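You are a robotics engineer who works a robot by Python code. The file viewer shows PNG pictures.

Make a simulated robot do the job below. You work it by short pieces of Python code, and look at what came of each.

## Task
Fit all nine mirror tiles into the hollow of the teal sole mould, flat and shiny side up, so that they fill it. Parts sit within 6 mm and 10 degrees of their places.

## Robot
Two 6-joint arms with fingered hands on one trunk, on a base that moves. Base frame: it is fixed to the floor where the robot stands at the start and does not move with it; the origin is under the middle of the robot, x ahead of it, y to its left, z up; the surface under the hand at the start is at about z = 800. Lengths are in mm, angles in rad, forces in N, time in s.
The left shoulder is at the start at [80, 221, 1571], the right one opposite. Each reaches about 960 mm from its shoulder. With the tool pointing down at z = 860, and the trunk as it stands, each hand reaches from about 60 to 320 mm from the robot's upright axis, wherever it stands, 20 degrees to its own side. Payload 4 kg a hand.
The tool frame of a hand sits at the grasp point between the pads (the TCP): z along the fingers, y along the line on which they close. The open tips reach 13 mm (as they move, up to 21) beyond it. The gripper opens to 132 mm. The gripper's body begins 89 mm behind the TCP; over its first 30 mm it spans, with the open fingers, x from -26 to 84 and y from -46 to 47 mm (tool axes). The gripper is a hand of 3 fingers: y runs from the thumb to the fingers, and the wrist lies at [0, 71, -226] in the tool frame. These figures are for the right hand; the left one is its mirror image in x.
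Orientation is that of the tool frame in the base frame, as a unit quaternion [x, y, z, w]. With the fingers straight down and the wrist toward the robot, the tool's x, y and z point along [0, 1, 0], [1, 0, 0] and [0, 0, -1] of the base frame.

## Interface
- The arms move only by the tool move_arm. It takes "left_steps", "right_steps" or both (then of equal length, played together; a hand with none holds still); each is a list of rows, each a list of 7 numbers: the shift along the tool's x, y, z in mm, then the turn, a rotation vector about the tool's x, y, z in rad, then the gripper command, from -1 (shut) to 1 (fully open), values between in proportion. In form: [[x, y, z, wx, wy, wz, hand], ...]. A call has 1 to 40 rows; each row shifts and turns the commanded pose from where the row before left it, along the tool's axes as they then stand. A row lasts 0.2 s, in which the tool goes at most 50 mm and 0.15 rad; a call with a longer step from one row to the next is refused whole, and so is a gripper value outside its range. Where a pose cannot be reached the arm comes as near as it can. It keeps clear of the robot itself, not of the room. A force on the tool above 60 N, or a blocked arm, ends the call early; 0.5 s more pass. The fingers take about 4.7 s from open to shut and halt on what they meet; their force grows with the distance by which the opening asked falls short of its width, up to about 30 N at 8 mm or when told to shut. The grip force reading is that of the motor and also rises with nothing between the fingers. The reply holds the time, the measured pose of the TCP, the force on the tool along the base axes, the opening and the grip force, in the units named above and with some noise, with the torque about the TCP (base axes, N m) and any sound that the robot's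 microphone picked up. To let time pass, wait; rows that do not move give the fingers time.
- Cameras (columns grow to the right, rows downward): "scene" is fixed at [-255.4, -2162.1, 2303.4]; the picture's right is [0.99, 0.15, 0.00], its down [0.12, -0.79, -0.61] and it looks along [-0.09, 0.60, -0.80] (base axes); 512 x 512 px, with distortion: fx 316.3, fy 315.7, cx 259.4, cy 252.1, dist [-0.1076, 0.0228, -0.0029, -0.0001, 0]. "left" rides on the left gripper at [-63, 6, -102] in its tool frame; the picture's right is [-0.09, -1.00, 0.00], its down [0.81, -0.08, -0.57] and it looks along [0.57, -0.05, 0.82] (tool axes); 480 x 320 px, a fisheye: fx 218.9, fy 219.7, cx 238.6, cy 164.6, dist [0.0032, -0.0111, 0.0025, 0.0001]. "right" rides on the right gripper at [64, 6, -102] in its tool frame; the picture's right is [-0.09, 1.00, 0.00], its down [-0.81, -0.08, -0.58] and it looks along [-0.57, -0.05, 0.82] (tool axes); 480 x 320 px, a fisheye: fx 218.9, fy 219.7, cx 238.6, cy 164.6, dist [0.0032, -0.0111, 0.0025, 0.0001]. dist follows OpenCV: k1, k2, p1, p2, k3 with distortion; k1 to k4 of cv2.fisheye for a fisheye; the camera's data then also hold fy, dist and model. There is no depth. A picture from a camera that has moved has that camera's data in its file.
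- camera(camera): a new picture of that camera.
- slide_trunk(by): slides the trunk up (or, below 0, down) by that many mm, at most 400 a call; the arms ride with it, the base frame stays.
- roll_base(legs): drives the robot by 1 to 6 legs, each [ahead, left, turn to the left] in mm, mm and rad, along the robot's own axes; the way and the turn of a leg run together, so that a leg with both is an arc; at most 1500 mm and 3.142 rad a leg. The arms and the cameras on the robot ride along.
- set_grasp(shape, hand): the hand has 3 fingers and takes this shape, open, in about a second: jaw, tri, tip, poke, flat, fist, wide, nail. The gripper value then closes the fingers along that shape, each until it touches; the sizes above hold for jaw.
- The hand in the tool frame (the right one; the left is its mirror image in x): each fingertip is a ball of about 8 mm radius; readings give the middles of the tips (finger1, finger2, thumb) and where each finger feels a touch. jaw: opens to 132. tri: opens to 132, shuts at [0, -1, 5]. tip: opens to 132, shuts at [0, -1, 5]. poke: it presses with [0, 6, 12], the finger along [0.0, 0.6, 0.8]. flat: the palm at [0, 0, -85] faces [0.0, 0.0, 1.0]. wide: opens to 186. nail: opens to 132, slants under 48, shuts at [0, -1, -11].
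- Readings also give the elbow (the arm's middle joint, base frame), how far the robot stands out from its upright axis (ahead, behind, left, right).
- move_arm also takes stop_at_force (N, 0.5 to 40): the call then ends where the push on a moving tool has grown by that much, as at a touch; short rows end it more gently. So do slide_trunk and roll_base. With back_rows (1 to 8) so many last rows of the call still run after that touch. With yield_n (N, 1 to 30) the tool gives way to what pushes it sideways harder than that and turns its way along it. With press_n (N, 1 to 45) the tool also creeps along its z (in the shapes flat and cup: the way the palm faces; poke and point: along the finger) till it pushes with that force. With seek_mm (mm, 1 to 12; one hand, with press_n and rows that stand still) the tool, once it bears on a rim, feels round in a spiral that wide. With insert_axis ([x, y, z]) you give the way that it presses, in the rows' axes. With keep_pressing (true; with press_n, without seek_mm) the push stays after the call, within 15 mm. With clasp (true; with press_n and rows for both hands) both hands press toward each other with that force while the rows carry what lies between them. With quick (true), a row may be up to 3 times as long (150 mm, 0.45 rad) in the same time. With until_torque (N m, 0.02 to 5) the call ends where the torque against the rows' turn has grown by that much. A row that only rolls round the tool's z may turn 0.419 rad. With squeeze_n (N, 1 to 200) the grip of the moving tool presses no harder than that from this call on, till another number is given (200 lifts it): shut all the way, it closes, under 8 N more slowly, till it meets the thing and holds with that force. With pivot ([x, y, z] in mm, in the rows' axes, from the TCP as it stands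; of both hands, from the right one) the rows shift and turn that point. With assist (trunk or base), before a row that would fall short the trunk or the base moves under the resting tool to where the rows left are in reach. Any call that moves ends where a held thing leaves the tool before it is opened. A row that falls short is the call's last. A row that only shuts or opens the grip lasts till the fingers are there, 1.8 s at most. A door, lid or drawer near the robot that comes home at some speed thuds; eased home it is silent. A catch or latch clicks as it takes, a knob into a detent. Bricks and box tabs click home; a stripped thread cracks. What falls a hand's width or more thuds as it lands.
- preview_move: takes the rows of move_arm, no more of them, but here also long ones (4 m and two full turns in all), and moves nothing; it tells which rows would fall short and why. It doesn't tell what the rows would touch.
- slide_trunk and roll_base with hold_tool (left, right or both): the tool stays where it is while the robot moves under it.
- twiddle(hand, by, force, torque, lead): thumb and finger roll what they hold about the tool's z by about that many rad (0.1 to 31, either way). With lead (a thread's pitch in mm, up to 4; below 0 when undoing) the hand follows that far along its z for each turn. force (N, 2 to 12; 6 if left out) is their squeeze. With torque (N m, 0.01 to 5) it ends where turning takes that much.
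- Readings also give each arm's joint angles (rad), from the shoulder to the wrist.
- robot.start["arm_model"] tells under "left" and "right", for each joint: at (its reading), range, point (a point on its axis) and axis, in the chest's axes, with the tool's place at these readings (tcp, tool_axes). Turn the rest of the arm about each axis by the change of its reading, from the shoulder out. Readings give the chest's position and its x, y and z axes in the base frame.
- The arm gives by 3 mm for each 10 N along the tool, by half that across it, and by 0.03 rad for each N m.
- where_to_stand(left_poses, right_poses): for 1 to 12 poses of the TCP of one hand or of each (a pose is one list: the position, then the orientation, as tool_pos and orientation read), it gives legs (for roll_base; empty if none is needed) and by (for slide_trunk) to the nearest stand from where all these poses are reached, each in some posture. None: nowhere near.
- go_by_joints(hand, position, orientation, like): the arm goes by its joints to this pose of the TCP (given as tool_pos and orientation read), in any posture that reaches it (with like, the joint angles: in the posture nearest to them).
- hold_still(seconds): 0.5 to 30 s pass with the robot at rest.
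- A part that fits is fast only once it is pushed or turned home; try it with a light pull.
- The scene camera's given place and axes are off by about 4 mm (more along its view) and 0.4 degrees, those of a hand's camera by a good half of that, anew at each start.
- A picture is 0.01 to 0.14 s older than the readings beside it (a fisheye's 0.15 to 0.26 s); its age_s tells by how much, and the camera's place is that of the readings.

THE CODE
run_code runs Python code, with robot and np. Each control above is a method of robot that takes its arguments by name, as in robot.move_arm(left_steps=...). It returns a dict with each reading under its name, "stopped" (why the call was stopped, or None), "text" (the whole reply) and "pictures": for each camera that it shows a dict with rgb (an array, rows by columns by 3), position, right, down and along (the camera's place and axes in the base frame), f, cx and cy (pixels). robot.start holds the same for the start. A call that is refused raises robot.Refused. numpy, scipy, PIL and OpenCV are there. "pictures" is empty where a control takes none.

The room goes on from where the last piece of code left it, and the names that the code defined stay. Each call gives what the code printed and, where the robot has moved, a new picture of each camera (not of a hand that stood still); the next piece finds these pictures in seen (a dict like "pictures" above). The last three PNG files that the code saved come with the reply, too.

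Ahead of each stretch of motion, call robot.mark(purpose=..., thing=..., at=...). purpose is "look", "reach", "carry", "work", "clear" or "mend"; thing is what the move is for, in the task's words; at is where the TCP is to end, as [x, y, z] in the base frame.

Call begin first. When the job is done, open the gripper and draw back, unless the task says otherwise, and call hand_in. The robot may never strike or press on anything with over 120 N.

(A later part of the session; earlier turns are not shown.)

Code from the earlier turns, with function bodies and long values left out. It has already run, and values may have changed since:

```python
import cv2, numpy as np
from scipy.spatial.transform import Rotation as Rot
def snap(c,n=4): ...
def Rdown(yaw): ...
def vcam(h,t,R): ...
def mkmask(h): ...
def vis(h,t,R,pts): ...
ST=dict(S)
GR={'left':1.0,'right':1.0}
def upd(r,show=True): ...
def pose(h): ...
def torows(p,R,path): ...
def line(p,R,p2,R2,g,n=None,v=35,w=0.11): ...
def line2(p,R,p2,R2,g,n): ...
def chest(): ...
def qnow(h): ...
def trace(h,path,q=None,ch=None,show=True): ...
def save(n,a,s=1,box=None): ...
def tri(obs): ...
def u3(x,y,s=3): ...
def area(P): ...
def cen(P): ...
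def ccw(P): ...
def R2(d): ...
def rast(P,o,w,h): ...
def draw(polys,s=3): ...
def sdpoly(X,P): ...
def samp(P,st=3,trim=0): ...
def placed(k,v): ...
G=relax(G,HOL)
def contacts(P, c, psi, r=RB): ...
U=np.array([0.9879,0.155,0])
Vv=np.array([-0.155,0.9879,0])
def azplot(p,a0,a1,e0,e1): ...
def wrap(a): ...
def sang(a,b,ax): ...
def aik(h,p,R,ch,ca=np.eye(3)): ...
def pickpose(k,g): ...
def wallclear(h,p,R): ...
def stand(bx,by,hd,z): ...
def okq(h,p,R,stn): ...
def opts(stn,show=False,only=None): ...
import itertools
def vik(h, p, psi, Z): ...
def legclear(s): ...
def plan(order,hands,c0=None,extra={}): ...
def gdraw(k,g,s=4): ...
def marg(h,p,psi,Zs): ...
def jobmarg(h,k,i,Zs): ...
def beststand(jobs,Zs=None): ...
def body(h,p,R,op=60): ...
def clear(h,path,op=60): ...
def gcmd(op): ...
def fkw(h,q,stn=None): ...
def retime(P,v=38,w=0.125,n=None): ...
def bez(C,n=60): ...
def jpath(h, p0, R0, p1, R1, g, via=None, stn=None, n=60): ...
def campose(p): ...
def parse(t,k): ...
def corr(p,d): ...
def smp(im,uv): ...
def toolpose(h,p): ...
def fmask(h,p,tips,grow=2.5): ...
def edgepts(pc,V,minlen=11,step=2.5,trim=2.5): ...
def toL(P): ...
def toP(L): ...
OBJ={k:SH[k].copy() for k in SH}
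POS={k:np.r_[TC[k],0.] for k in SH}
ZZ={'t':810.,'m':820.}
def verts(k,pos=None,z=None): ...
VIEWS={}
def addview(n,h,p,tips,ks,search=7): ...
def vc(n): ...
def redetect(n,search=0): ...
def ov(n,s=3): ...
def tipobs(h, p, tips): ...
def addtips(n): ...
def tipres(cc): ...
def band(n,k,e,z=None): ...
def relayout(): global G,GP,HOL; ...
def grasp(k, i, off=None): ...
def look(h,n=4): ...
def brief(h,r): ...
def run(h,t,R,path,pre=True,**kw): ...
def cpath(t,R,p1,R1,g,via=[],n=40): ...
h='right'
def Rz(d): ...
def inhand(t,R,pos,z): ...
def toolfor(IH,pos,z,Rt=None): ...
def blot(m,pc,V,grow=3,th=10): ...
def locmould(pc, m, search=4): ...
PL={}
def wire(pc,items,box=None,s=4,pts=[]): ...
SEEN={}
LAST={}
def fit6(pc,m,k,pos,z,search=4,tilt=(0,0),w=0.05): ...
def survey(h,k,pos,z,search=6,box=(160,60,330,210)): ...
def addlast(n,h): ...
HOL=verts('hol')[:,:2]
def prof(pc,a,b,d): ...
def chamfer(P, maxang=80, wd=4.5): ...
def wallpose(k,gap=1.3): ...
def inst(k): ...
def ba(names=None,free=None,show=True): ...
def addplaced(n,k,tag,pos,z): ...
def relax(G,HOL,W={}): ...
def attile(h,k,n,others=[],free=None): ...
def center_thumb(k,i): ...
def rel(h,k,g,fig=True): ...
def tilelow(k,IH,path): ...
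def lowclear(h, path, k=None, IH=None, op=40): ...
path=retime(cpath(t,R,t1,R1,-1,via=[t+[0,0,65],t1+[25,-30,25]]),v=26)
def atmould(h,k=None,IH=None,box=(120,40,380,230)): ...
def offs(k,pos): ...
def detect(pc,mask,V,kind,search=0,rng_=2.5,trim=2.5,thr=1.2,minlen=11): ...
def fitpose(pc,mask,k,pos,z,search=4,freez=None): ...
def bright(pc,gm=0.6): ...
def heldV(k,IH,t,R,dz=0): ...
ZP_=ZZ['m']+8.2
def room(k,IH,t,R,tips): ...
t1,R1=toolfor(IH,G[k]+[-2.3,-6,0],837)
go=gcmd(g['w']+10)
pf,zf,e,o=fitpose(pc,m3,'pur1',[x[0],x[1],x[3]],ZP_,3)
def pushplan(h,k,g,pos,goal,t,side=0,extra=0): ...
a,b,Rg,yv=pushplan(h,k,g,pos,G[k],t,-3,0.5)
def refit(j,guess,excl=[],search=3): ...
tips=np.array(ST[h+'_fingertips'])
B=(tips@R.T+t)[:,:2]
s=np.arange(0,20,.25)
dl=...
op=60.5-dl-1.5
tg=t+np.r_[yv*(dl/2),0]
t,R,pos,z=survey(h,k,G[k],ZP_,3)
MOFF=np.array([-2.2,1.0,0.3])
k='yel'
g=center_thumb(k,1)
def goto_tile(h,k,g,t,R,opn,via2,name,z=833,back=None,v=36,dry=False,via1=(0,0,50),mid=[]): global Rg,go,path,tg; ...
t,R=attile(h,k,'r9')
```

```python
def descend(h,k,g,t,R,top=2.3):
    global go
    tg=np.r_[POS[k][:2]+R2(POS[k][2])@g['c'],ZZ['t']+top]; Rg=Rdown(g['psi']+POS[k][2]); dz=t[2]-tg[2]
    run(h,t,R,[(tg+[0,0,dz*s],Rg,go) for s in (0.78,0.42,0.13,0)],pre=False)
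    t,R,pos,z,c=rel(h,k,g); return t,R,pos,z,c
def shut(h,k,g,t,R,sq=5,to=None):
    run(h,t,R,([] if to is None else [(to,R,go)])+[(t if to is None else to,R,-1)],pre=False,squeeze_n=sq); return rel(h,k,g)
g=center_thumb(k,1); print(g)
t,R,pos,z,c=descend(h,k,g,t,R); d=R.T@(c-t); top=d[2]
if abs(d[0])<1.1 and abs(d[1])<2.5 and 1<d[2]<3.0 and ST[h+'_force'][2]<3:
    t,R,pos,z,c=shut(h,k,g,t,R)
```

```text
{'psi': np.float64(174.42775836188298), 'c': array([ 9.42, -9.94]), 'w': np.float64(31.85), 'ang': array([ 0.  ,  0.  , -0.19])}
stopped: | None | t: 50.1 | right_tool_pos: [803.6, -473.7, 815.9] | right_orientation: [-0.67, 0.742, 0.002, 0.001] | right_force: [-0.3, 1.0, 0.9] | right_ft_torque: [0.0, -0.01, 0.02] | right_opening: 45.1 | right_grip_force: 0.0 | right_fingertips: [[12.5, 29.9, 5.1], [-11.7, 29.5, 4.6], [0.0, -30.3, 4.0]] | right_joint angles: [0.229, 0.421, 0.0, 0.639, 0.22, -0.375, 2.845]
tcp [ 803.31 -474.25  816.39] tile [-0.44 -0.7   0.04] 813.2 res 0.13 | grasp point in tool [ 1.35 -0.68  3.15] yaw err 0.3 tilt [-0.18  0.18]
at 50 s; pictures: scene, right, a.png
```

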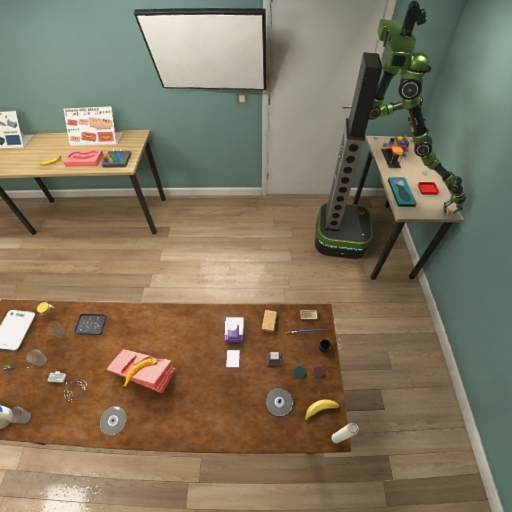

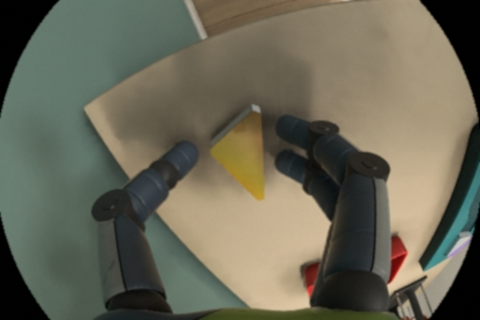

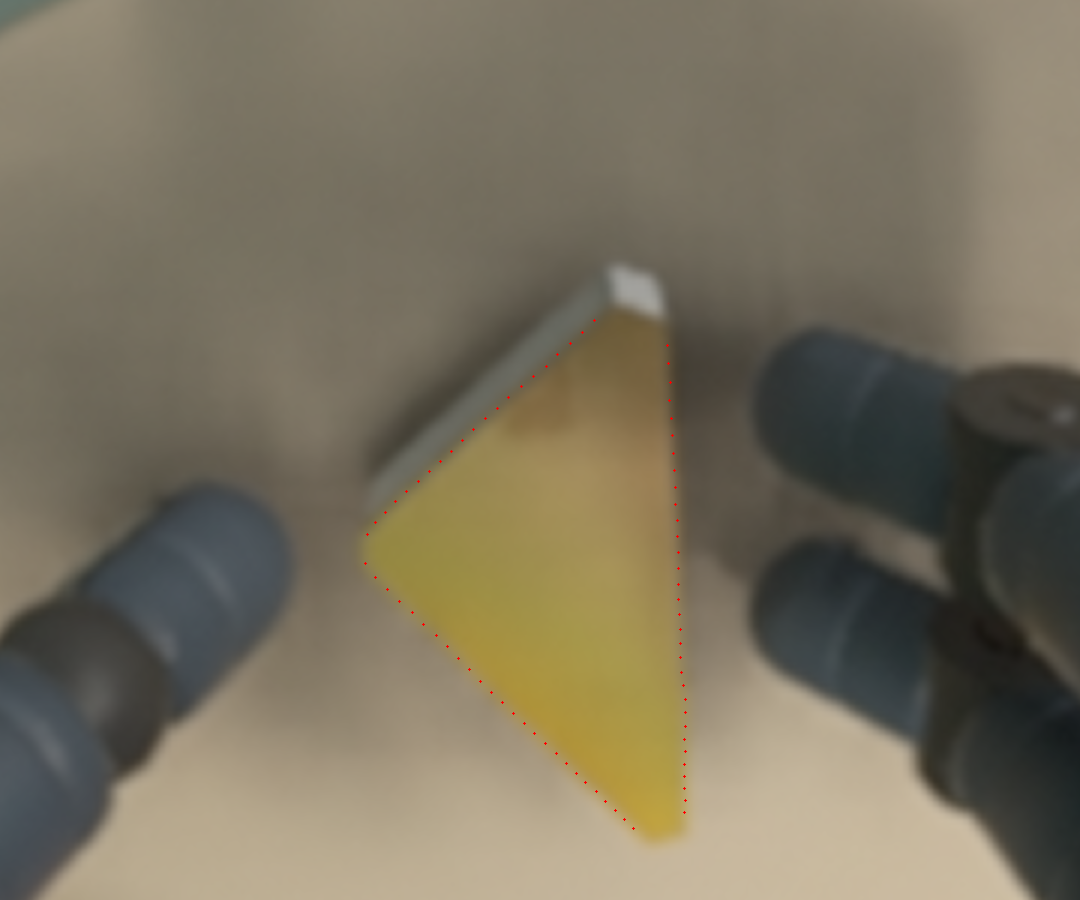

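```python
to=t+R@[1.2,-0.5,1.4]
run(h,t,R,[(to,R,-1),(to,R,-1)],pre=False,squeeze_n=5); t,R,pos,z,c=rel(h,k,g)
```

```text
stopped: | None | t: 51.1 | right_tool_pos: [803.3, -474.6, 815.4] | right_orientation: [-0.67, 0.742, 0.002, 0.001] | right_force: [-0.4, -0.6, 1.1] | right_ft_torque: [0.02, -0.04, 0.01] | right_opening: 26.1 | right_grip_force: 5.0 | right_fingertips: [[10.7, 22.4, 5.3], [-11.6, 21.0, 6.6], [0.2, -22.3, 5.0]] | right_touch: [[12.4, 15.7, 4.9], [-12.0, 16.2, 5.3], [-0.8, -15.3, 4.7]] | right_joint angles: [0.23, 0.424, 0.0, 0.628, 0.229, -0.368, 2.834]
tcp [ 802.74 -474.09  815.95] tile [-1.27  0.67 -0.54] 814.1 res 0.12 | grasp point in tool [ 0.28 -0.21  1.82] yaw err -0.2 tilt [-0.33  0.2 ]
at 51 s; pictures: scene, right, a.png
```

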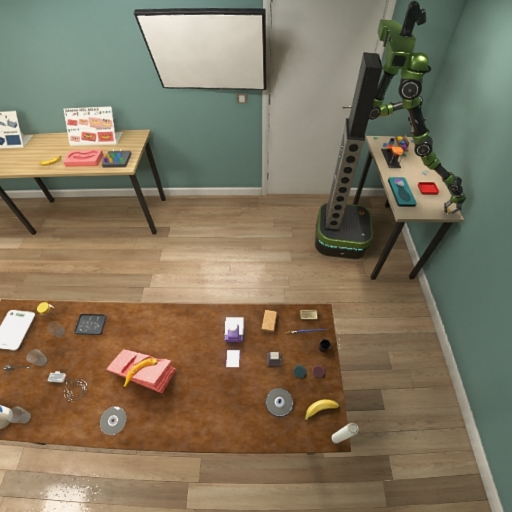

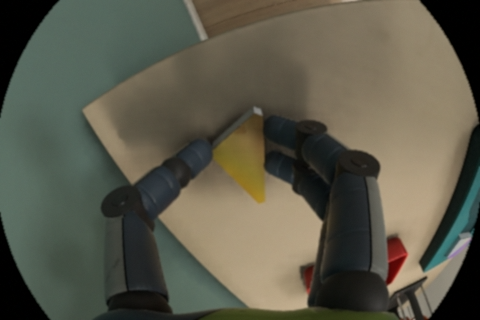

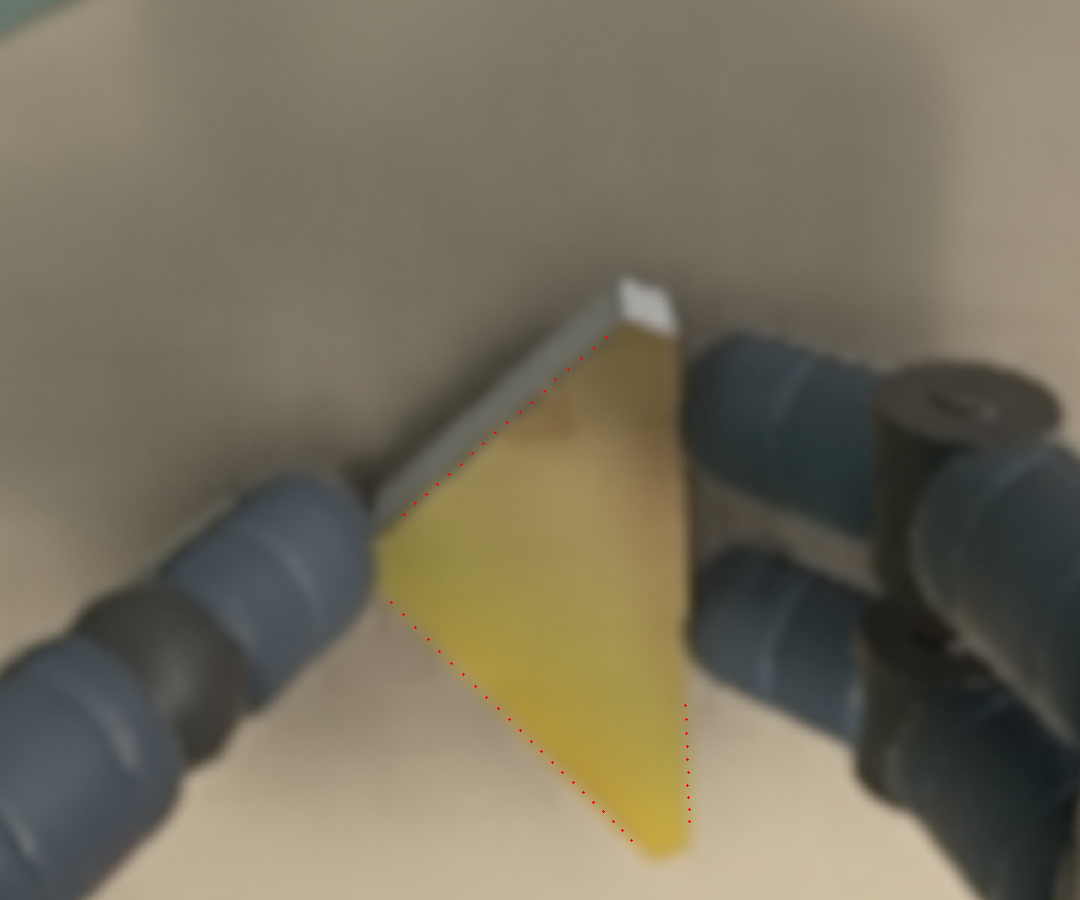

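```python
relayout()
def takeIH(h,k,t,R,pos,top):
    zt=t[2]-top; pos,z,e,o=fitpose(LAST['pc'],LAST['m'],k,pos,zt); return inhand(t,R,pos,zt)
def carry(h,k,IH,t,R,off,name,via1=(0,0,60),via2=(25,-20,25),mid=[],hz=5,v=28,dry=False):
    global path,t1,R1
    t1,R1=toolfor(IH,G[k]+off,840); t1[2]=ZZ['m']+13.2+hz; t1=t1+MOFF
    path=retime(jpath(h,t,R,t1,R1,-1,via=[t+via1,*mid,t1+via2]),v=v,w=0.135)
    Q=trace(h,path,show=False); cl=clear(h,path,40); print(len(path),'margin',Q[:,-1].min(),'err',Q[:,-2].max(),'end q',Q[-1,:6],cl,lowclear(h,path,k,IH,ST[h+'_opening']+3)); print(room(k,IH,t1-MOFF,R1,ST[h+'_fingertips']))
    if dry: return
    assert min([99,*cl.values()])>10
    robot.mark(purpose='carry',thing=name,at=(t1-[0,0,hz]).tolist()); return run(h,t,R,path)
IH=takeIH(h,k,t,R,pos,2.0)
r=carry(h,k,IH,t,R,[2,-4,0],'yellow mirror tile',via1=(-10,0,60),via2=(30,-25,22))
if not r['stopped']: t,R,IH1=atmould(h,k,IH); print(room(k,IH1,t,R,ST[h+'_fingertips']))
```

```text
gap [0.95 1.15] rms 0.26971034120911574
21 margin 0.16668466998575138 err 0.038891782860036014 end q [ 0.03 -0.28  1.57  0.43 -1.84  0.69] {'wall': 48, 'tray': 60} [5, 12, 18, 23, 27, 31, 33, 35, 37, 38, 39, 27, 20, 14, 13, 12, 10, 9, 7, 5, 4]
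{'rim': 3.5, 'balls_to_rim': array([16., 29., -1.])}
stopped: | None | t: 56.6 | right_tool_pos: [470.7, -329.3, 843.1] | right_orientation: [0.909, 0.417, -0.004, 0.004] | right_force: [0.5, 0.3, -0.4] | right_ft_torque: [-0.02, 0.0, 0.02] | right_opening: 27.3 | right_grip_force: 4.8 | right_fingertips: [[11.4, 21.6, 4.7], [-11.9, 21.5, 4.6], [0.5, -21.4, 4.5]] | right_touch: [[11.5, 14.9, 4.9], [-12.6, 15.3, 5.2], [-0.7, -14.9, 3.4]] | right_joint angles: [0.04, -0.286, 0.0, 1.574, 0.421, -1.843, 0.675]
mould fix [ 0.24  0.22 -0.32  0.17 -0.28  0.49] res 0.18 329
tcp [ 471.2  -330.68  842.36] tilt [-0.36  0.38]
slip [-0.55 -0.    0.61] res 0.20 free-z 1.8 | tile - goal [-1.01 -7.91  0.26] bottom over rim 3.1
  pur1 off goal [-1.36 -1.04  0.85] moved [-0.12  0.15 -0.62] res 0.15 n 79 [0 1 2 4 5]
  sil1 off goal [1.6  1.45 0.19] moved [0.65 0.22 0.85] res 0.06 n 66 [1 6]
{'rim': 1.3, 'balls_to_rim': array([20., 27., -2.])}
at 57 s; pictures: scene, right, a.png
```

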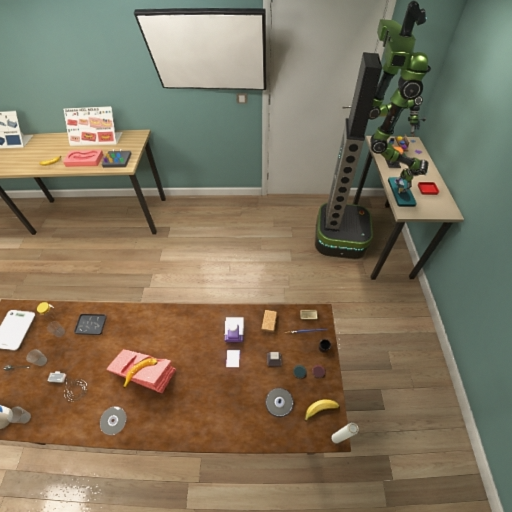

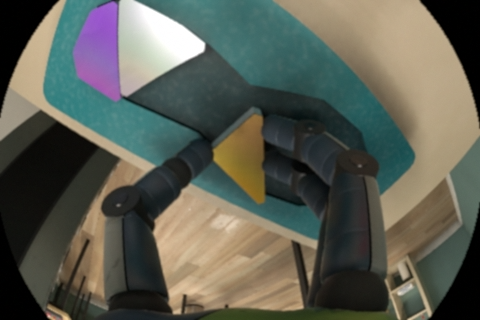

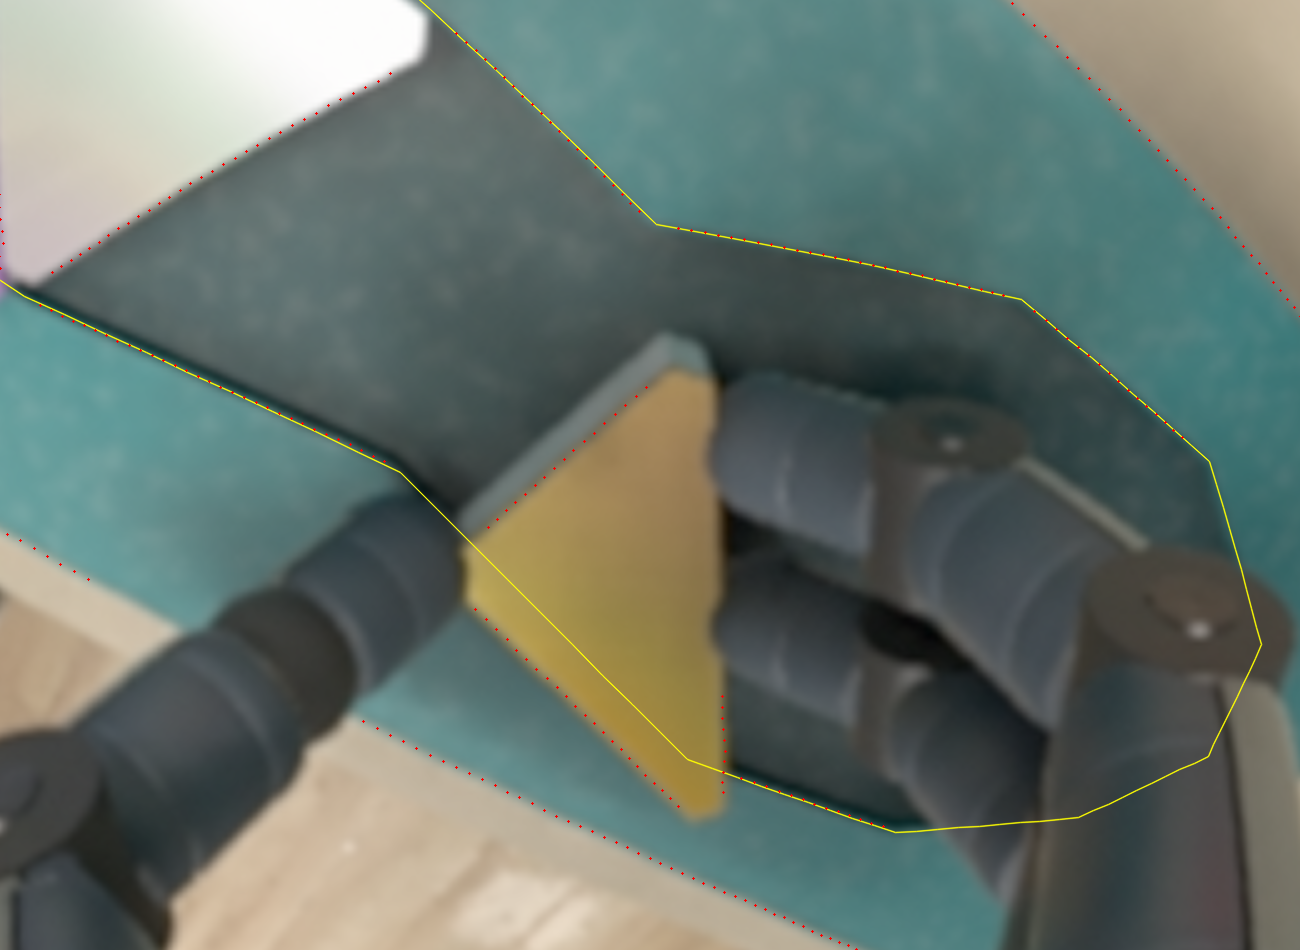

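```python
def setdown(h,k,IH,t,R,off,dz=13.1,minrim=0.8,release=True):
    global t1,R1,go
    t1,R1=toolfor(IH,G[k]+off,837); t1[2]=ZZ['m']+dz; rm=room(k,IH,t1,R1,ST[h+'_fingertips']); print('plan',rm)
    assert all(min(v)>0.3 for j,v in rm.items() if j in PL)
    run(h,t,R,[(t1+[0,0,(t[2]-t1[2])*0.55],R1,-1),(t1,R1,-1)],pre=False)
    t,R,_=atmould(h,k,IH); rm=room(k,IH,t,R,ST[h+'_fingertips']); print('now',rm,t-t1)
    if release and rm['rim']>minrim and ST[h+'_force'][2]<3.5 and t[2]<t1[2]+2:
        go=gcmd(g['w']+8); run(h,t,R,[(t,R,go)],pre=False)
        t,R,pos,z=survey(h,k,LAST['cur'][0],ZP_,3); PL[k]=refit(k,pos)
    return t,R
IH=((IH[0]+IH1[0])/2,IH1[1])
t,R=setdown(h,k,IH,t,R,[0.6,-2.5,0])
```

```text
plan {'rim': 2.0, 'balls_to_rim': array([16., 28., -1.])}
stopped: | None | t: 57.3 | right_tool_pos: [473.3, -322.8, 838.8] | right_orientation: [0.909, 0.417, -0.004, 0.005] | right_force: [0.3, -0.6, 1.6] | right_ft_torque: [0.05, 0.04, 0.0] | right_opening: 27.3 | right_grip_force: 4.9 | right_fingertips: [[11.4, 21.6, 4.7], [-11.9, 21.5, 4.6], [0.5, -21.4, 4.5]] | right_touch: [[11.9, 14.6, 4.9], [-12.0, 14.9, 5.8], [0.2, -17.7, 6.9]] | right_joint angles: [0.016, -0.279, 0.0, 1.555, 0.431, -1.822, 0.693]
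mould fix [ 1.16  2.66  0.1   0.24 -0.25  0.36] res 0.17 325
tcp [ 471.66 -325.59  839.32] tilt [-0.51  0.38]
slip [-0.32  0.    0.14] res 0.24 free-z 1.8 | tile - goal [-0.6  -2.82  0.4 ] bottom over rim 0.1
  pur1 off goal [-1.31 -1.04  0.82] moved [-0.07  0.15 -0.65] res 0.18 n 86 [0 1 2 4 5]
  sil1 off goal [1.64 1.49 0.18] moved [0.7  0.25 0.84] res 0.17 n 67 [1 6]
now {'rim': 1.3, 'balls_to_rim': array([17., 27., -2.])} [-0.92 -0.3   0.9 ]
stopped: | None | t: 58.4 | right_tool_pos: [473.6, -322.7, 838.5] | right_orientation: [0.909, 0.417, -0.004, 0.004] | right_force: [0.7, -1.1, 2.1] | right_mean force: [-0.08, -0.49, 0.78] | right_ft_torque: [0.02, 0.03, 0.0] | right_opening: 40.7 | right_grip_force: 0.0 | right_fingertips: [[11.8, 28.6, 3.8], [-11.7, 28.3, 5.7], [1.0, -30.0, 3.7]] | right_touch: [-, -, [3.8, -31.3, 14.7]] | right_joint angles: [0.016, -0.279, 0.0, 1.555, 0.431, -1.822, 0.693]
mould fix [ 1.29  1.14  0.85  0.22 -0.25  0.33] res 0.17 327
tcp [ 472.68 -324.99  837.63] [ 472.86 -323.71  837.91]
6dof [ 475.44 -336.98  835.37  143.94    0.43   -0.51] off [ 2.05 -0.85] -0.6 0.03 corner z [835.7 835.7 835.4 835.  835. ]
flat [ 475.31 -337.18  143.95] 835.0 off [ 1.92 -1.05] -0.6 0.13 to rim [-6.5 -5.8 -3.5 -2.8 -7.5]
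yel off [ 1.34 -1.62 -0.57] res 0.37 [1 2 4] 6dof z,tilt [835.36   0.4   -0.55] rim 2.2
at 58 s; pictures: scene, right, a.png
```

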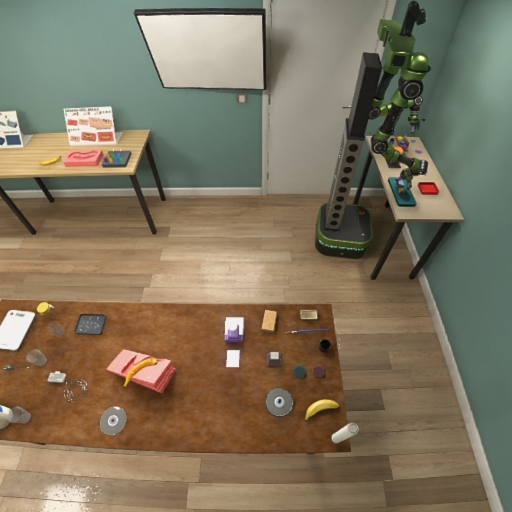

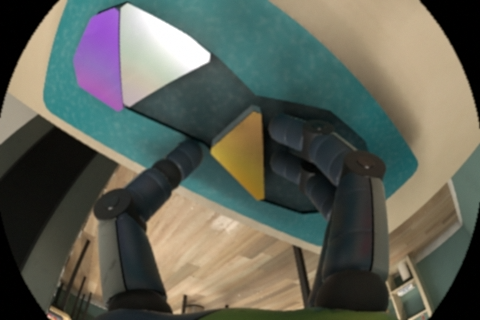

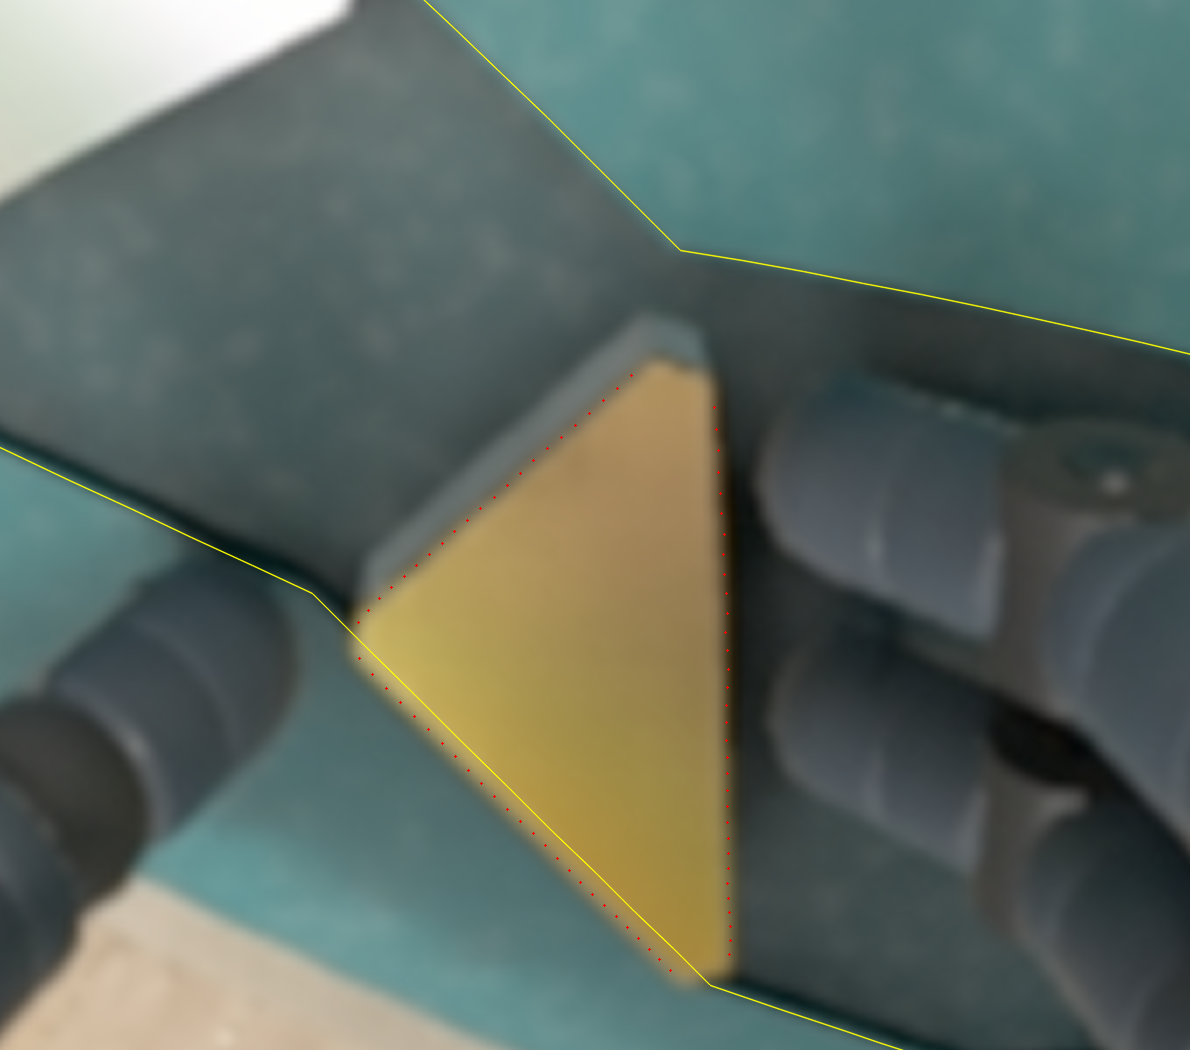

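```python
PL['pur1']=SEEN['pur1']
GS={'grn1':center_thumb('grn1',2),'blu2':grasp('blu2',0,3.5),'blu1':grasp('blu1',1),'grn2':center_thumb('grn2',1),'pur2':grasp('pur2',4),'sil2':grasp('sil2',1)}
for kk,gg in GS.items(): print(kk,gg,'goal',(gg['psi']+G[kk][2]+180)%360-180)
def jm(h,k,g,Zs,dps=0):
    c=POS[k][:2]+g['c']; cg=G[k][:2]+R2(G[k][2])@g['c']
    return np.minimum(*[marg(h,np.r_[c,z],g['psi']+dps,Zs) for z in (814,840)]),np.minimum(*[marg(h,np.r_[cg,z],g['psi']+G[k][2],Zs) for z in (838,858)])
ZF=np.array([s for s in itertools.product(range(100,341,10),range(-340,-99,10),range(-45,11,5),range(1450,1581,20)) if legclear(np.array(s))>40],float)
for ks in (list(GS),['grn1','blu2'],['blu1','grn2','pur2','sil2'],['grn1','blu2','grn2','pur2','sil2']):
    M=np.array([m for kk in ks for m in jm('left',kk,GS[kk],ZF,-15 if kk=='blu1' else 0)]); sc=M.min(0)-abs(ZF[:,2])*2e-4; print(ks)
    for i in np.argsort(-sc)[:3]: print(ZF[i],M[:,i],round(legclear(ZF[i])))
sc2=snap('scene',4); save('a.png',sc2['rgb'],6,(300,120,480,290))
```

```text
grn1 {'psi': np.float64(143.19798272838548), 'c': array([5.23, 2.9 ]), 'w': np.float64(35.35), 'ang': array([-0.  ,  0.  , -0.14])} goal -92.36528034034427
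blu2 {'psi': np.float64(95.77768420864759), 'c': array([1.37, 0.04]), 'w': np.float64(47.85), 'ang': array([ 2.31, -0.  , 17.92])} goal -165.37592538504873
blu1 {'psi': np.float64(-50.12541930777621), 'c': array([-2.66,  1.5 ]), 'w': np.float64(27.1), 'ang': array([ 0., -0., 23.])} goal -168.915360142944
grn2 {'psi': np.float64(-70.37976454418774), 'c': array([-1.11,  3.97]), 'w': np.float64(34.6), 'ang': array([-0.  ,  0.  ,  0.17])} goal -134.50042807571657
pur2 {'psi': np.float64(-122.00794982394747), 'c': array([-2.79,  3.96]), 'w': np.float64(44.6), 'ang': array([  0.  ,   0.  , -19.38])} goal 11.508355349166209
sil2 {'psi': np.float64(137.6678145203304), 'c': array([3.09, 1.46]), 'w': np.float64(35.1), 'ang': array([  0.  ,  -0.  , -13.41])} goal -162.5785104815099
['grn1', 'blu2', 'blu1', 'grn2', 'pur2', 'sil2']
[ 220. -190.   -5. 1570.] [0.64 0.1  0.05 0.56 0.06 0.25 0.38 0.09 0.46 0.28 0.51 0.36] 66
[ 260. -200.    5. 1570.] [0.64 0.1  0.05 0.48 0.08 0.24 0.46 0.07 0.46 0.27 0.51 0.35] 69
[ 280. -210.   10. 1570.] [0.64 0.09 0.05 0.4  0.05 0.26 0.46 0.11 0.46 0.29 0.51 0.32] 68
['grn1', 'blu2']
[ 100. -270.    0. 1570.] [0.36 0.22 0.22 0.55] 87
[ 140. -280.   10. 1570.] [0.36 0.22 0.22 0.55] 50
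[ 110. -280.    0. 1570.] [0.37 0.22 0.21 0.57] 73
['blu1', 'grn2', 'pur2', 'sil2']
[ 220. -190.   -5. 1530.] [0.27 0.39 0.38 0.27 0.57 0.3  0.61 0.47] 66
[ 260. -200.    5. 1530.] [0.28 0.38 0.55 0.27 0.57 0.31 0.61 0.41] 69
[ 240. -200.    0. 1530.] [0.27 0.4  0.47 0.27 0.57 0.3  0.61 0.47] 59
['grn1', 'blu2', 'grn2', 'pur2', 'sil2']
[ 150. -250.    0. 1570.] [0.48 0.17 0.14 0.57 0.5  0.19 0.15 0.21 0.3  0.41] 60
[ 170. -260.    5. 1570.] [0.48 0.17 0.14 0.58 0.5  0.21 0.14 0.22 0.3  0.42] 42
[ 130. -240.   -5. 1570.] [0.48 0.18 0.14 0.57 0.51 0.18 0.15 0.2  0.3  0.41] 84
at 58 s; pictures: a.png
```

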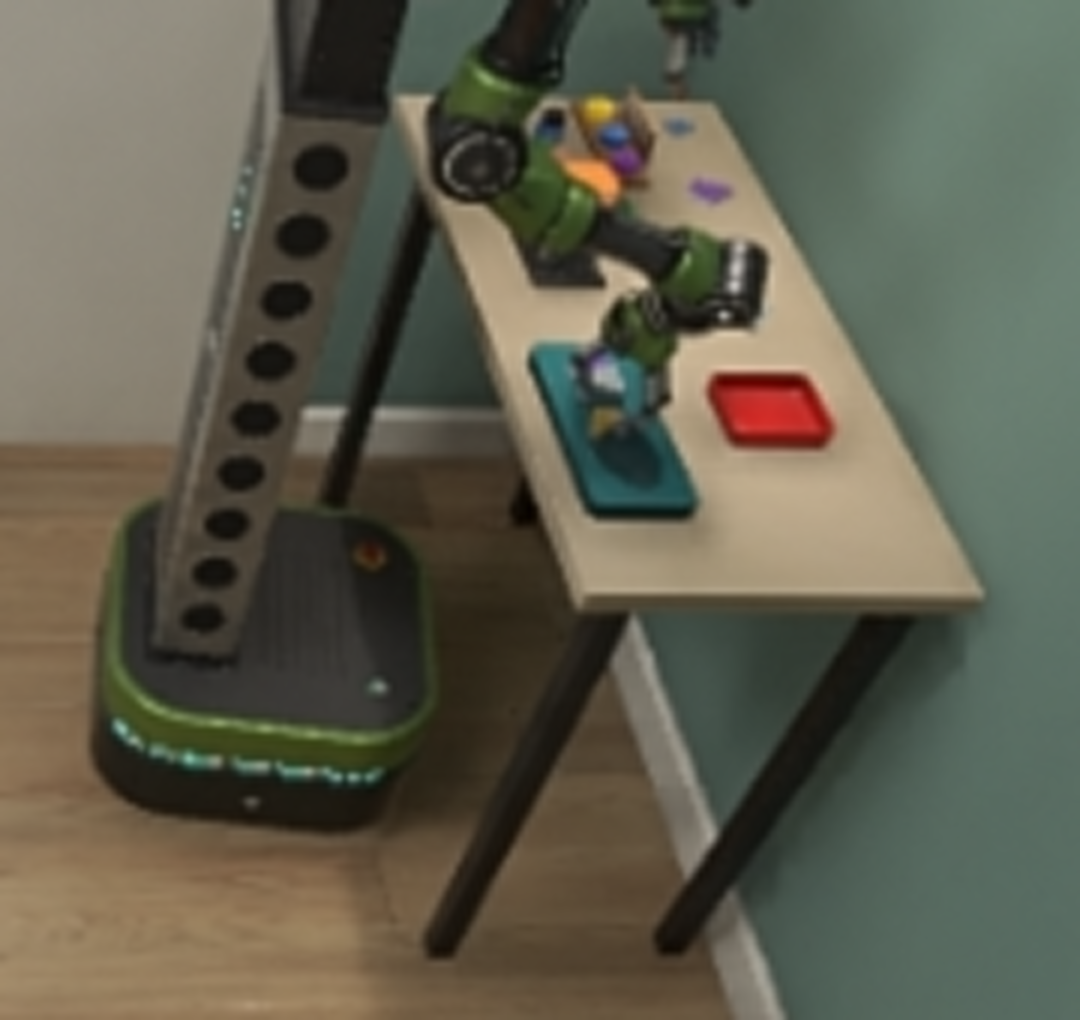

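```python
LEGS=np.array([400*U+270*Vv,400*U-625*Vv])[:,:2]
SB=np.array([135,-258,-2,1572.]); S0=np.array([197,-146,0.3,1572.]); ZP=S0+np.linspace(0,1,5)[:,None]*(SB-S0); print(legclear(SB))
for kk in ('grn1','blu2'): print(kk,jm('left',kk,GS[kk],SB[None]))
k='grn1'; g=GS[k]; tg=np.r_[POS[k][:2]+g['c'],840]; Rg=Rdown(g['psi']); print(marg('left',tg,g['psi'],ZP))
tr,Rr=t+MOFF,R; pk,Rk=fkw('right',np.array([0.55,-0.34,2.05,0.45,-1.85,0.7])); gr=GR['right']; n2=tr+[0,0,14]
pr=[(tr+[0,0,4],Rr,gr),(n2,Rr,gr)]+retime(jpath('right',n2,Rr,pk,Rk,gr,via=[n2+[0,-10,70]]),n=12)
_,_,_,tl,Rl=look('left',1); go=gcmd(g['w']+12)
pl=retime(jpath('left',tl,Rl,tg,Rg,go,via=[tg+[15,0,90]]),n=14)
print(pk,trace('right',pr,show=False)[:,-1].min(),trace('left',pl,show=False)[:,-1].min(),clear('right',pr),clear('left',pl),lowclear('right',pr))
rl=torows(tl,Rl,pl); rr=torows(tr,Rr,pr); pv=robot.preview_move(left_steps=rl,right_steps=rr)['text']; print(pv)
if 'every row' in pv and min(clear('left',pl).values())>10:
    robot.mark(purpose='reach',thing='green triangular mirror tile',at=[tg[0],tg[1],815])
    upd(robot.move_arm(left_steps=rl,right_steps=rr)); GR['left']=go
    h='left'; t,R=attile(h,k,'l4',['pur2'])
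```

```text
95.17785811846548
grn1 (array([0.45]), array([0.18]))
blu2 (array([0.16]), array([0.58]))
[0.69 0.65 0.62 0.57 0.52]
[ 549.43 -477.82  987.78] 0.15540050415765871 0.18472388632207104 {} {'stack': 51, 'shoe': 29, 'sign': 82, 'rack': 44} [2, 12, 20, 26, 40, 55, 68, 89, 100, 110, 120, 129, 137, 141]
every row is in reach
left fingertips at the last pose, as now bent (base frame): [[546.0, 169.0, 834.0], [531.0, 150.0, 834.0], [601.0, 113.0, 835.0]]
right fingertips at the last pose, as now bent (base frame): [[573.0, -499.0, 994.0], [552.0, -508.0, 988.0], [546.0, -450.0, 975.0]]
t: 62.5
left_tool_pos: [569.6, 136.2, 837.1]
left_orientation: [-0.448, 0.894, 0.001, -0.001]
left_force: [-0.1, -1.2, -0.5]
left_ft_torque: [0.01, 0.02, -0.01]
left_opening: 47.3
left_grip_force: 0.0
left_shape: jaw
left_fingertips: [[-12.5, 30.5, 4.9], [12.0, 31.0, 4.9], [0.1, -32.7, 4.1]]
left_joint angles: [0.398, -0.255, 0.0, 1.534, 0.71, -1.012, 1.791]
left_elbow: [220.7, 52.1, 1198.3]
right_tool_pos: [552.4, -477.1, 987.9]
right_orientation: [0.966, 0.163, 0.155, 0.128]
right_force: [0.0, 0.3, -0.7]
right_ft_torque: [0.02, -0.01, -0.03]
right_opening: 39.5
right_grip_force: 0.0
right_shape: jaw
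right_fingertips: [[11.8, 28.6, 3.8], [-11.7, 28.3, 5.7], [-0.3, -28.6, 3.9]]
right_joint angles: [0.555, -0.342, 0.0, 2.054, 0.45, -1.855, 0.691]
right_elbow: [200.6, -317.6, 1206.3]
left joints allow a turn about the tool's z of: [5.236, -0.698]
right joints allow a turn about the tool's z of: [0.698, -0.524]
trunk travel left (down, up): [-824.0, 16.0]
robot x, y, heading: [197.4, -146.0, 0.005]
stands out: [438.0, 290.0, 386.0, 419.0]
chest position: [197.7, -144.6, 1571.6]
chest axes: [[1.0, 0.0042, -0.0009], [-0.0042, 1.0, 0.0], [0.0009, 0.0, 1.0]]
CC {'left': array([ 0.6 ,  1.19,  4.44, -0.08, -0.01, -0.04]), 'right': array([ 1.18,  0.63, -5.15, -0.07,  0.34, -0.  ])}
z [812.87 825.27 833.75] [0.45 0.43 0.47]
l4 [-0.99  0.67  0.37 -0.03 -0.04 -0.  ] {'grn1': 0.17}
tcp [568.26 137.67 838.21] edges [ 5.   38.91 39.94  5.   43.37] [-153.31  -90.17   15.19   79.37  143.54]
at 63 s; pictures: scene, right, left, a.png
```

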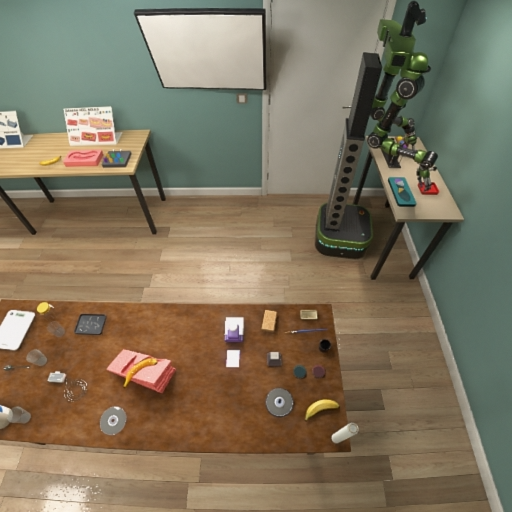

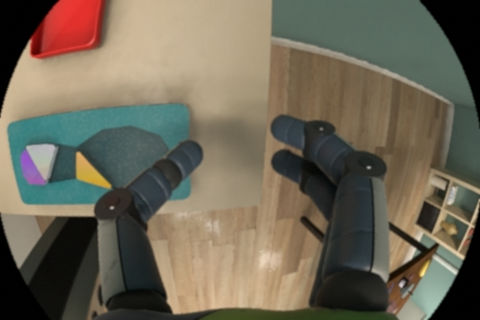

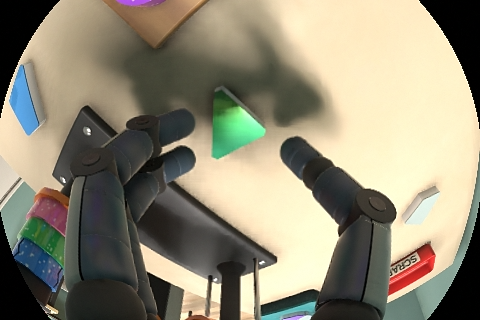

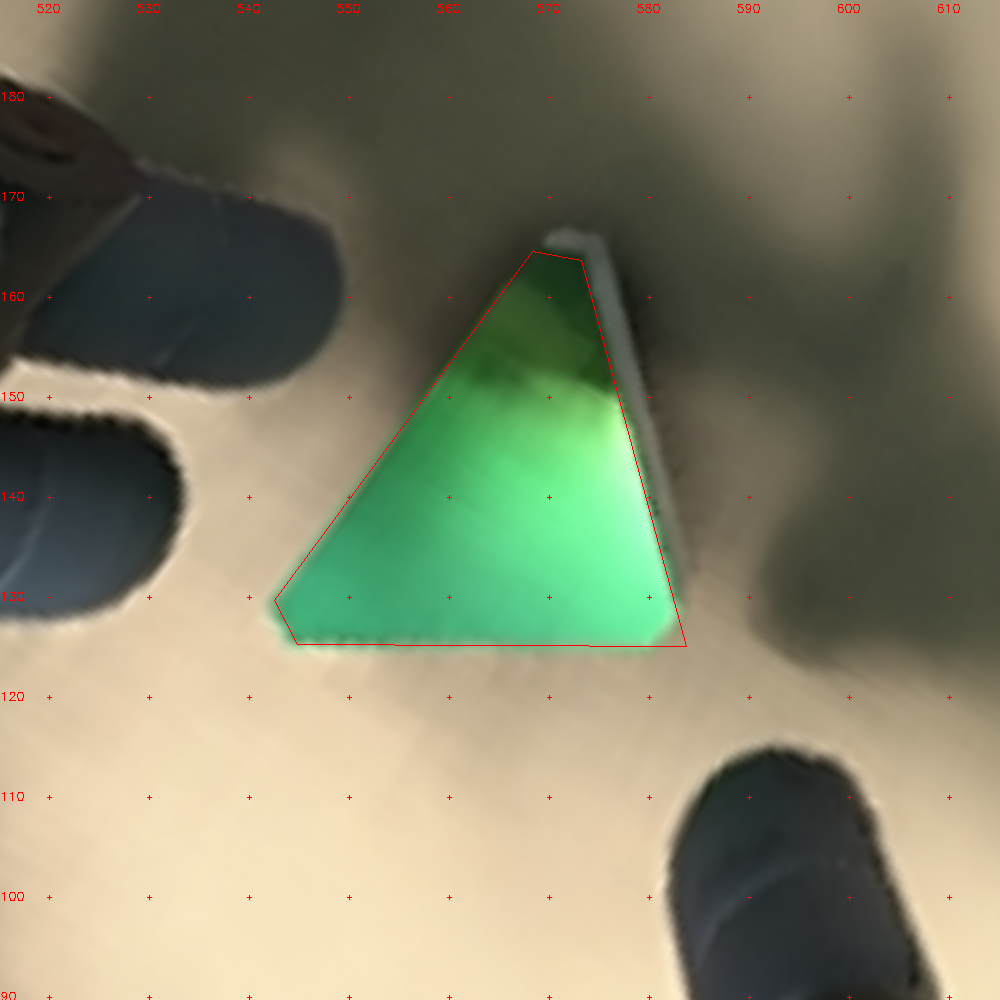

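```python
def rechamfer(k,maxang=80):
    OBJ[k]=chamfer(OBJ[k],maxang,5.0)
    for n,v in VIEWS.items():
        if k in v['obs']:
            o=detect(vc(n),fmask(v['h'],v['p'],v['tips']),verts(k),k)
            if o: v['obs'][k]=o
            else: v['obs'].pop(k)
addtips('l4'); rechamfer('grn1')
def rollto(s,**kw):
    x,y,hd=ST['robot x, y, heading']; dh=np.radians(s[2])-hd; d=R2(-np.degrees(hd+dh/2))@(s[:2]-[x,y])
    return upd(robot.roll_base(legs=[[float(d[0]),float(d[1]),float(dh)]],**kw))
robot.mark(purpose='reach',thing='green triangular mirror tile',at=[tg[0],tg[1],815])
r=rollto(SB,hold_tool='left')
t,R=attile(h,k,'l5'); g=center_thumb(k,2); print(g)
```

```text
t: 65.7
left_tool_pos: [569.4, 134.1, 837.6]
left_orientation: [-0.451, 0.893, -0.001, -0.002]
left_force: [0.2, 0.3, -0.5]
left_ft_torque: [0.0, 0.0, 0.0]
left_opening: 47.3
left_grip_force: 0.0
left_shape: jaw
left_fingertips: [[-12.5, 30.5, 4.9], [12.0, 31.0, 4.9], [0.1, -32.7, 4.1]]
left_joint angles: [0.677, 0.021, 0.0, 1.262, 0.737, -1.169, 1.604]
left_elbow: [257.2, -12.8, 1197.9]
right_tool_pos: [479.5, -604.7, 987.3]
right_orientation: [0.969, 0.145, 0.153, 0.131]
right_force: [0.1, -0.3, -0.7]
right_ft_torque: [-0.01, -0.01, 0.01]
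right_opening: 39.5
right_grip_force: 0.0
right_shape: jaw
right_fingertips: [[11.8, 28.6, 3.8], [-11.7, 28.3, 5.7], [-0.3, -28.6, 3.9]]
right_joint angles: [0.555, -0.342, 0.0, 2.054, 0.45, -1.855, 0.691]
right_elbow: [131.9, -432.4, 1205.0]
trunk travel left (down, up): [-824.0, 16.0]
robot x, y, heading: [133.6, -256.6, -0.027]
stands out: [486.0, 290.0, 512.0, 419.0]
chest position: [136.7, -258.2, 1570.6]
chest axes: [[0.9995, -0.0315, -0.001], [0.0315, 0.9995, -0.0001], [0.001, 0.0, 1.0]]
CC {'left': array([ 0.74,  0.83,  4.55, -0.1 , -0.01, -0.03]), 'right': array([ 1.18,  0.58, -5.03, -0.07,  0.34, -0.  ])}
z [812.7  825.12 833.6 ] [0.43 0.42 0.45]
l5 [-1.36  0.66  0.14 -0.02 -0.05 -0.01] {'grn1': 0.15}
tcp [568.01 135.43 837.92] edges [ 5.   35.01  5.   35.82  5.   43.24] [-153.41  -90.28  -37.35   15.58   79.52  143.46]
{'psi': np.float64(143.45952937538098), 'c': array([4.26, 3.86]), 'w': np.float64(32.6), 'ang': array([ 0.  , -0.  ,  0.81])}
at 66 s; pictures: scene, right, a.png
```

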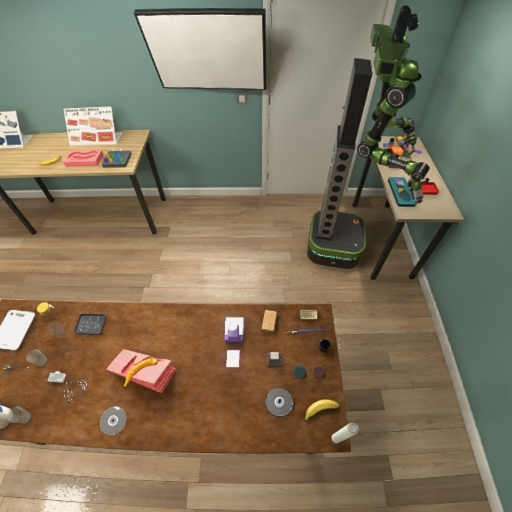

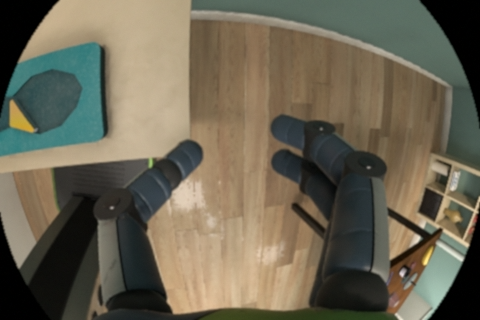

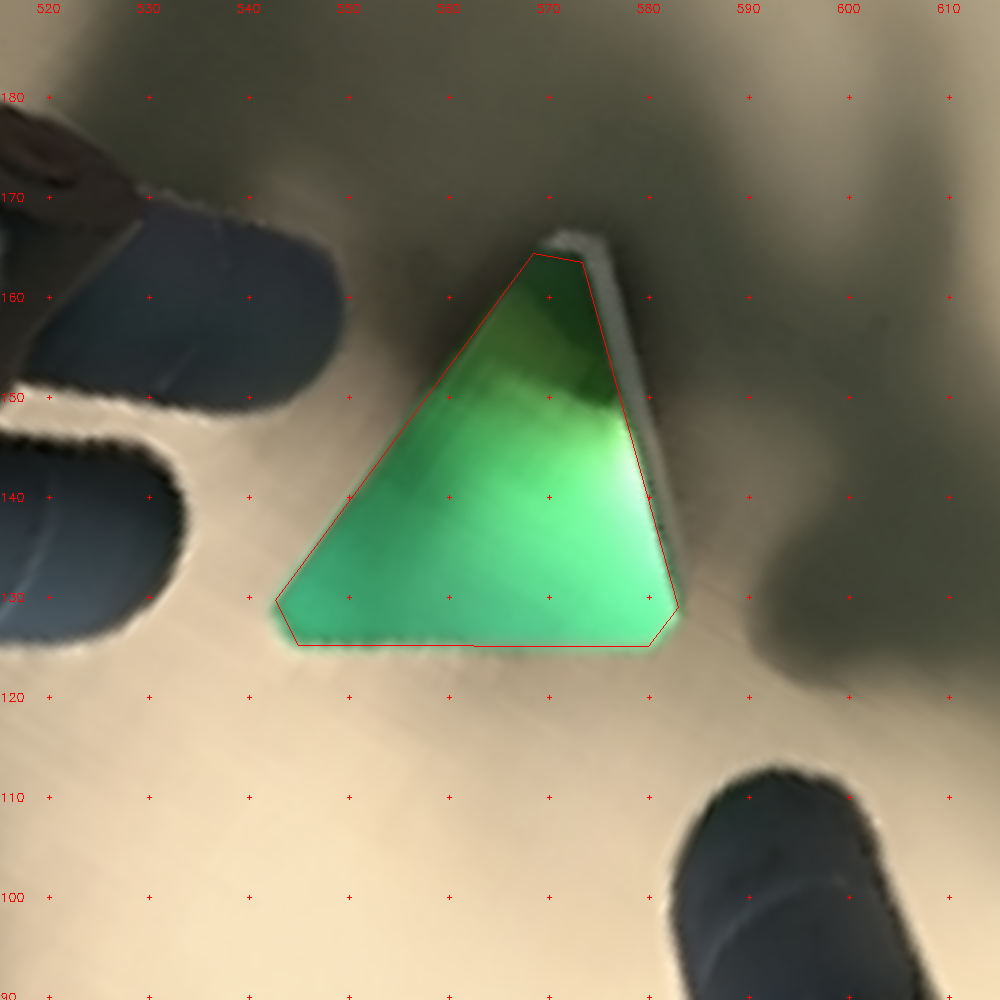

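```python
RC={'left':R.copy()}
def run(h,t,R,path,pre=True,**kw):
    E=np.eye(3)
    if h in RC: e=Rot.from_matrix(RC[h]@R.T).as_rotvec()*0.9; E=Rot.from_rotvec(e).as_matrix()
    rows=torows(t,R,[(t+E.T@(a-t),b,c) for a,b,c in path])
    if pre:
        pv=robot.preview_move(**{h+'_steps':rows})['text']
        if 'every row is in reach' not in pv: raise Exception(pv)
    r=upd(robot.move_arm(**{h+'_steps':rows},**kw),False); brief(h,r); GR[h]=path[-1][2]; RC[h]=E@path[-1][1] if not r['stopped'] else pose(h)[1]; return r
def pick(h,k,g,t,R,sq=5,tolx=1.3):
    global top
    t,R,pos,z,c=descend(h,k,g,t,R,2.0); d=R.T@(c-t); top=d[2]
    assert abs(d[0])<4 and abs(d[1])<4 and -0.5<d[2]<5.5 and ST[h+'_force'][2]<4
    if abs(d[0])<tolx and abs(d[1])<2.5 and d[2]<2.5 and ST[h+'_force'][2]<2: run(h,t,R,[(t,R,-1)],pre=False,squeeze_n=sq)
    else:
        dz=max(d[2]-1.8,0) if ST[h+'_force'][2]<2 else -1; to=t+R@[d[0],d[1],dz]; top=d[2]-max(dz,0); run(h,t,R,[(to,R,-1),(to,R,-1)],pre=False,squeeze_n=sq)
    return rel(h,k,g)
t,R,pos,z,c=pick(h,k,g,t,R)
```

```text
stopped: | None | t: 66.9 | left_tool_pos: [571.1, 137.5, 813.6] | left_orientation: [-0.451, 0.893, -0.001, -0.002] | left_force: [0.2, 0.6, 0.6] | left_ft_torque: [0.02, 0.01, 0.0] | left_opening: 47.2 | left_grip_force: 0.0 | left_fingertips: [[-12.5, 30.5, 4.9], [12.0, 31.0, 4.9], [0.1, -32.7, 4.1]] | left_touch: [[-13.9, 31.1, 13.1], -, -] | left_joint angles: [0.679, 0.058, 0.0, 1.145, 0.761, -1.11, 1.541]
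tcp [569.99 139.9  816.6 ] tile [-0.11  0.48 -0.08] 813.4 res 0.12 | grasp point in tool [ 3.17 -0.04  3.18] yaw err -0.1 tilt [ 0.17 -0.05]
stopped: | None | t: 67.9 | left_tool_pos: [569.4, 133.1, 814.7] | left_orientation: [-0.451, 0.893, 0.0, 0.0] | left_force: [-0.7, 0.2, 5.0] | left_ft_torque: [0.01, 0.0, 0.0] | left_opening: 30.2 | left_grip_force: 3.4 | left_fingertips: [[-11.8, 23.1, 5.6], [12.3, 22.3, 4.6], [0.3, -24.5, 3.0]] | left_touch: [[-12.0, 19.0, 10.3], [11.1, 20.5, 11.3], [-0.8, -23.4, 9.6]] | left_joint angles: [0.675, 0.049, 0.0, 1.154, 0.763, -1.108, 1.543]
tcp [569.03 135.15 816.12] tile [ 1.37 -0.77  0.38] 815.1 res 0.06 | grasp point in tool [-1.09  0.12  0.98] yaw err 0.2 tilt [ 0.18 -0.21]
at 68 s; pictures: scene, left, a.png
```

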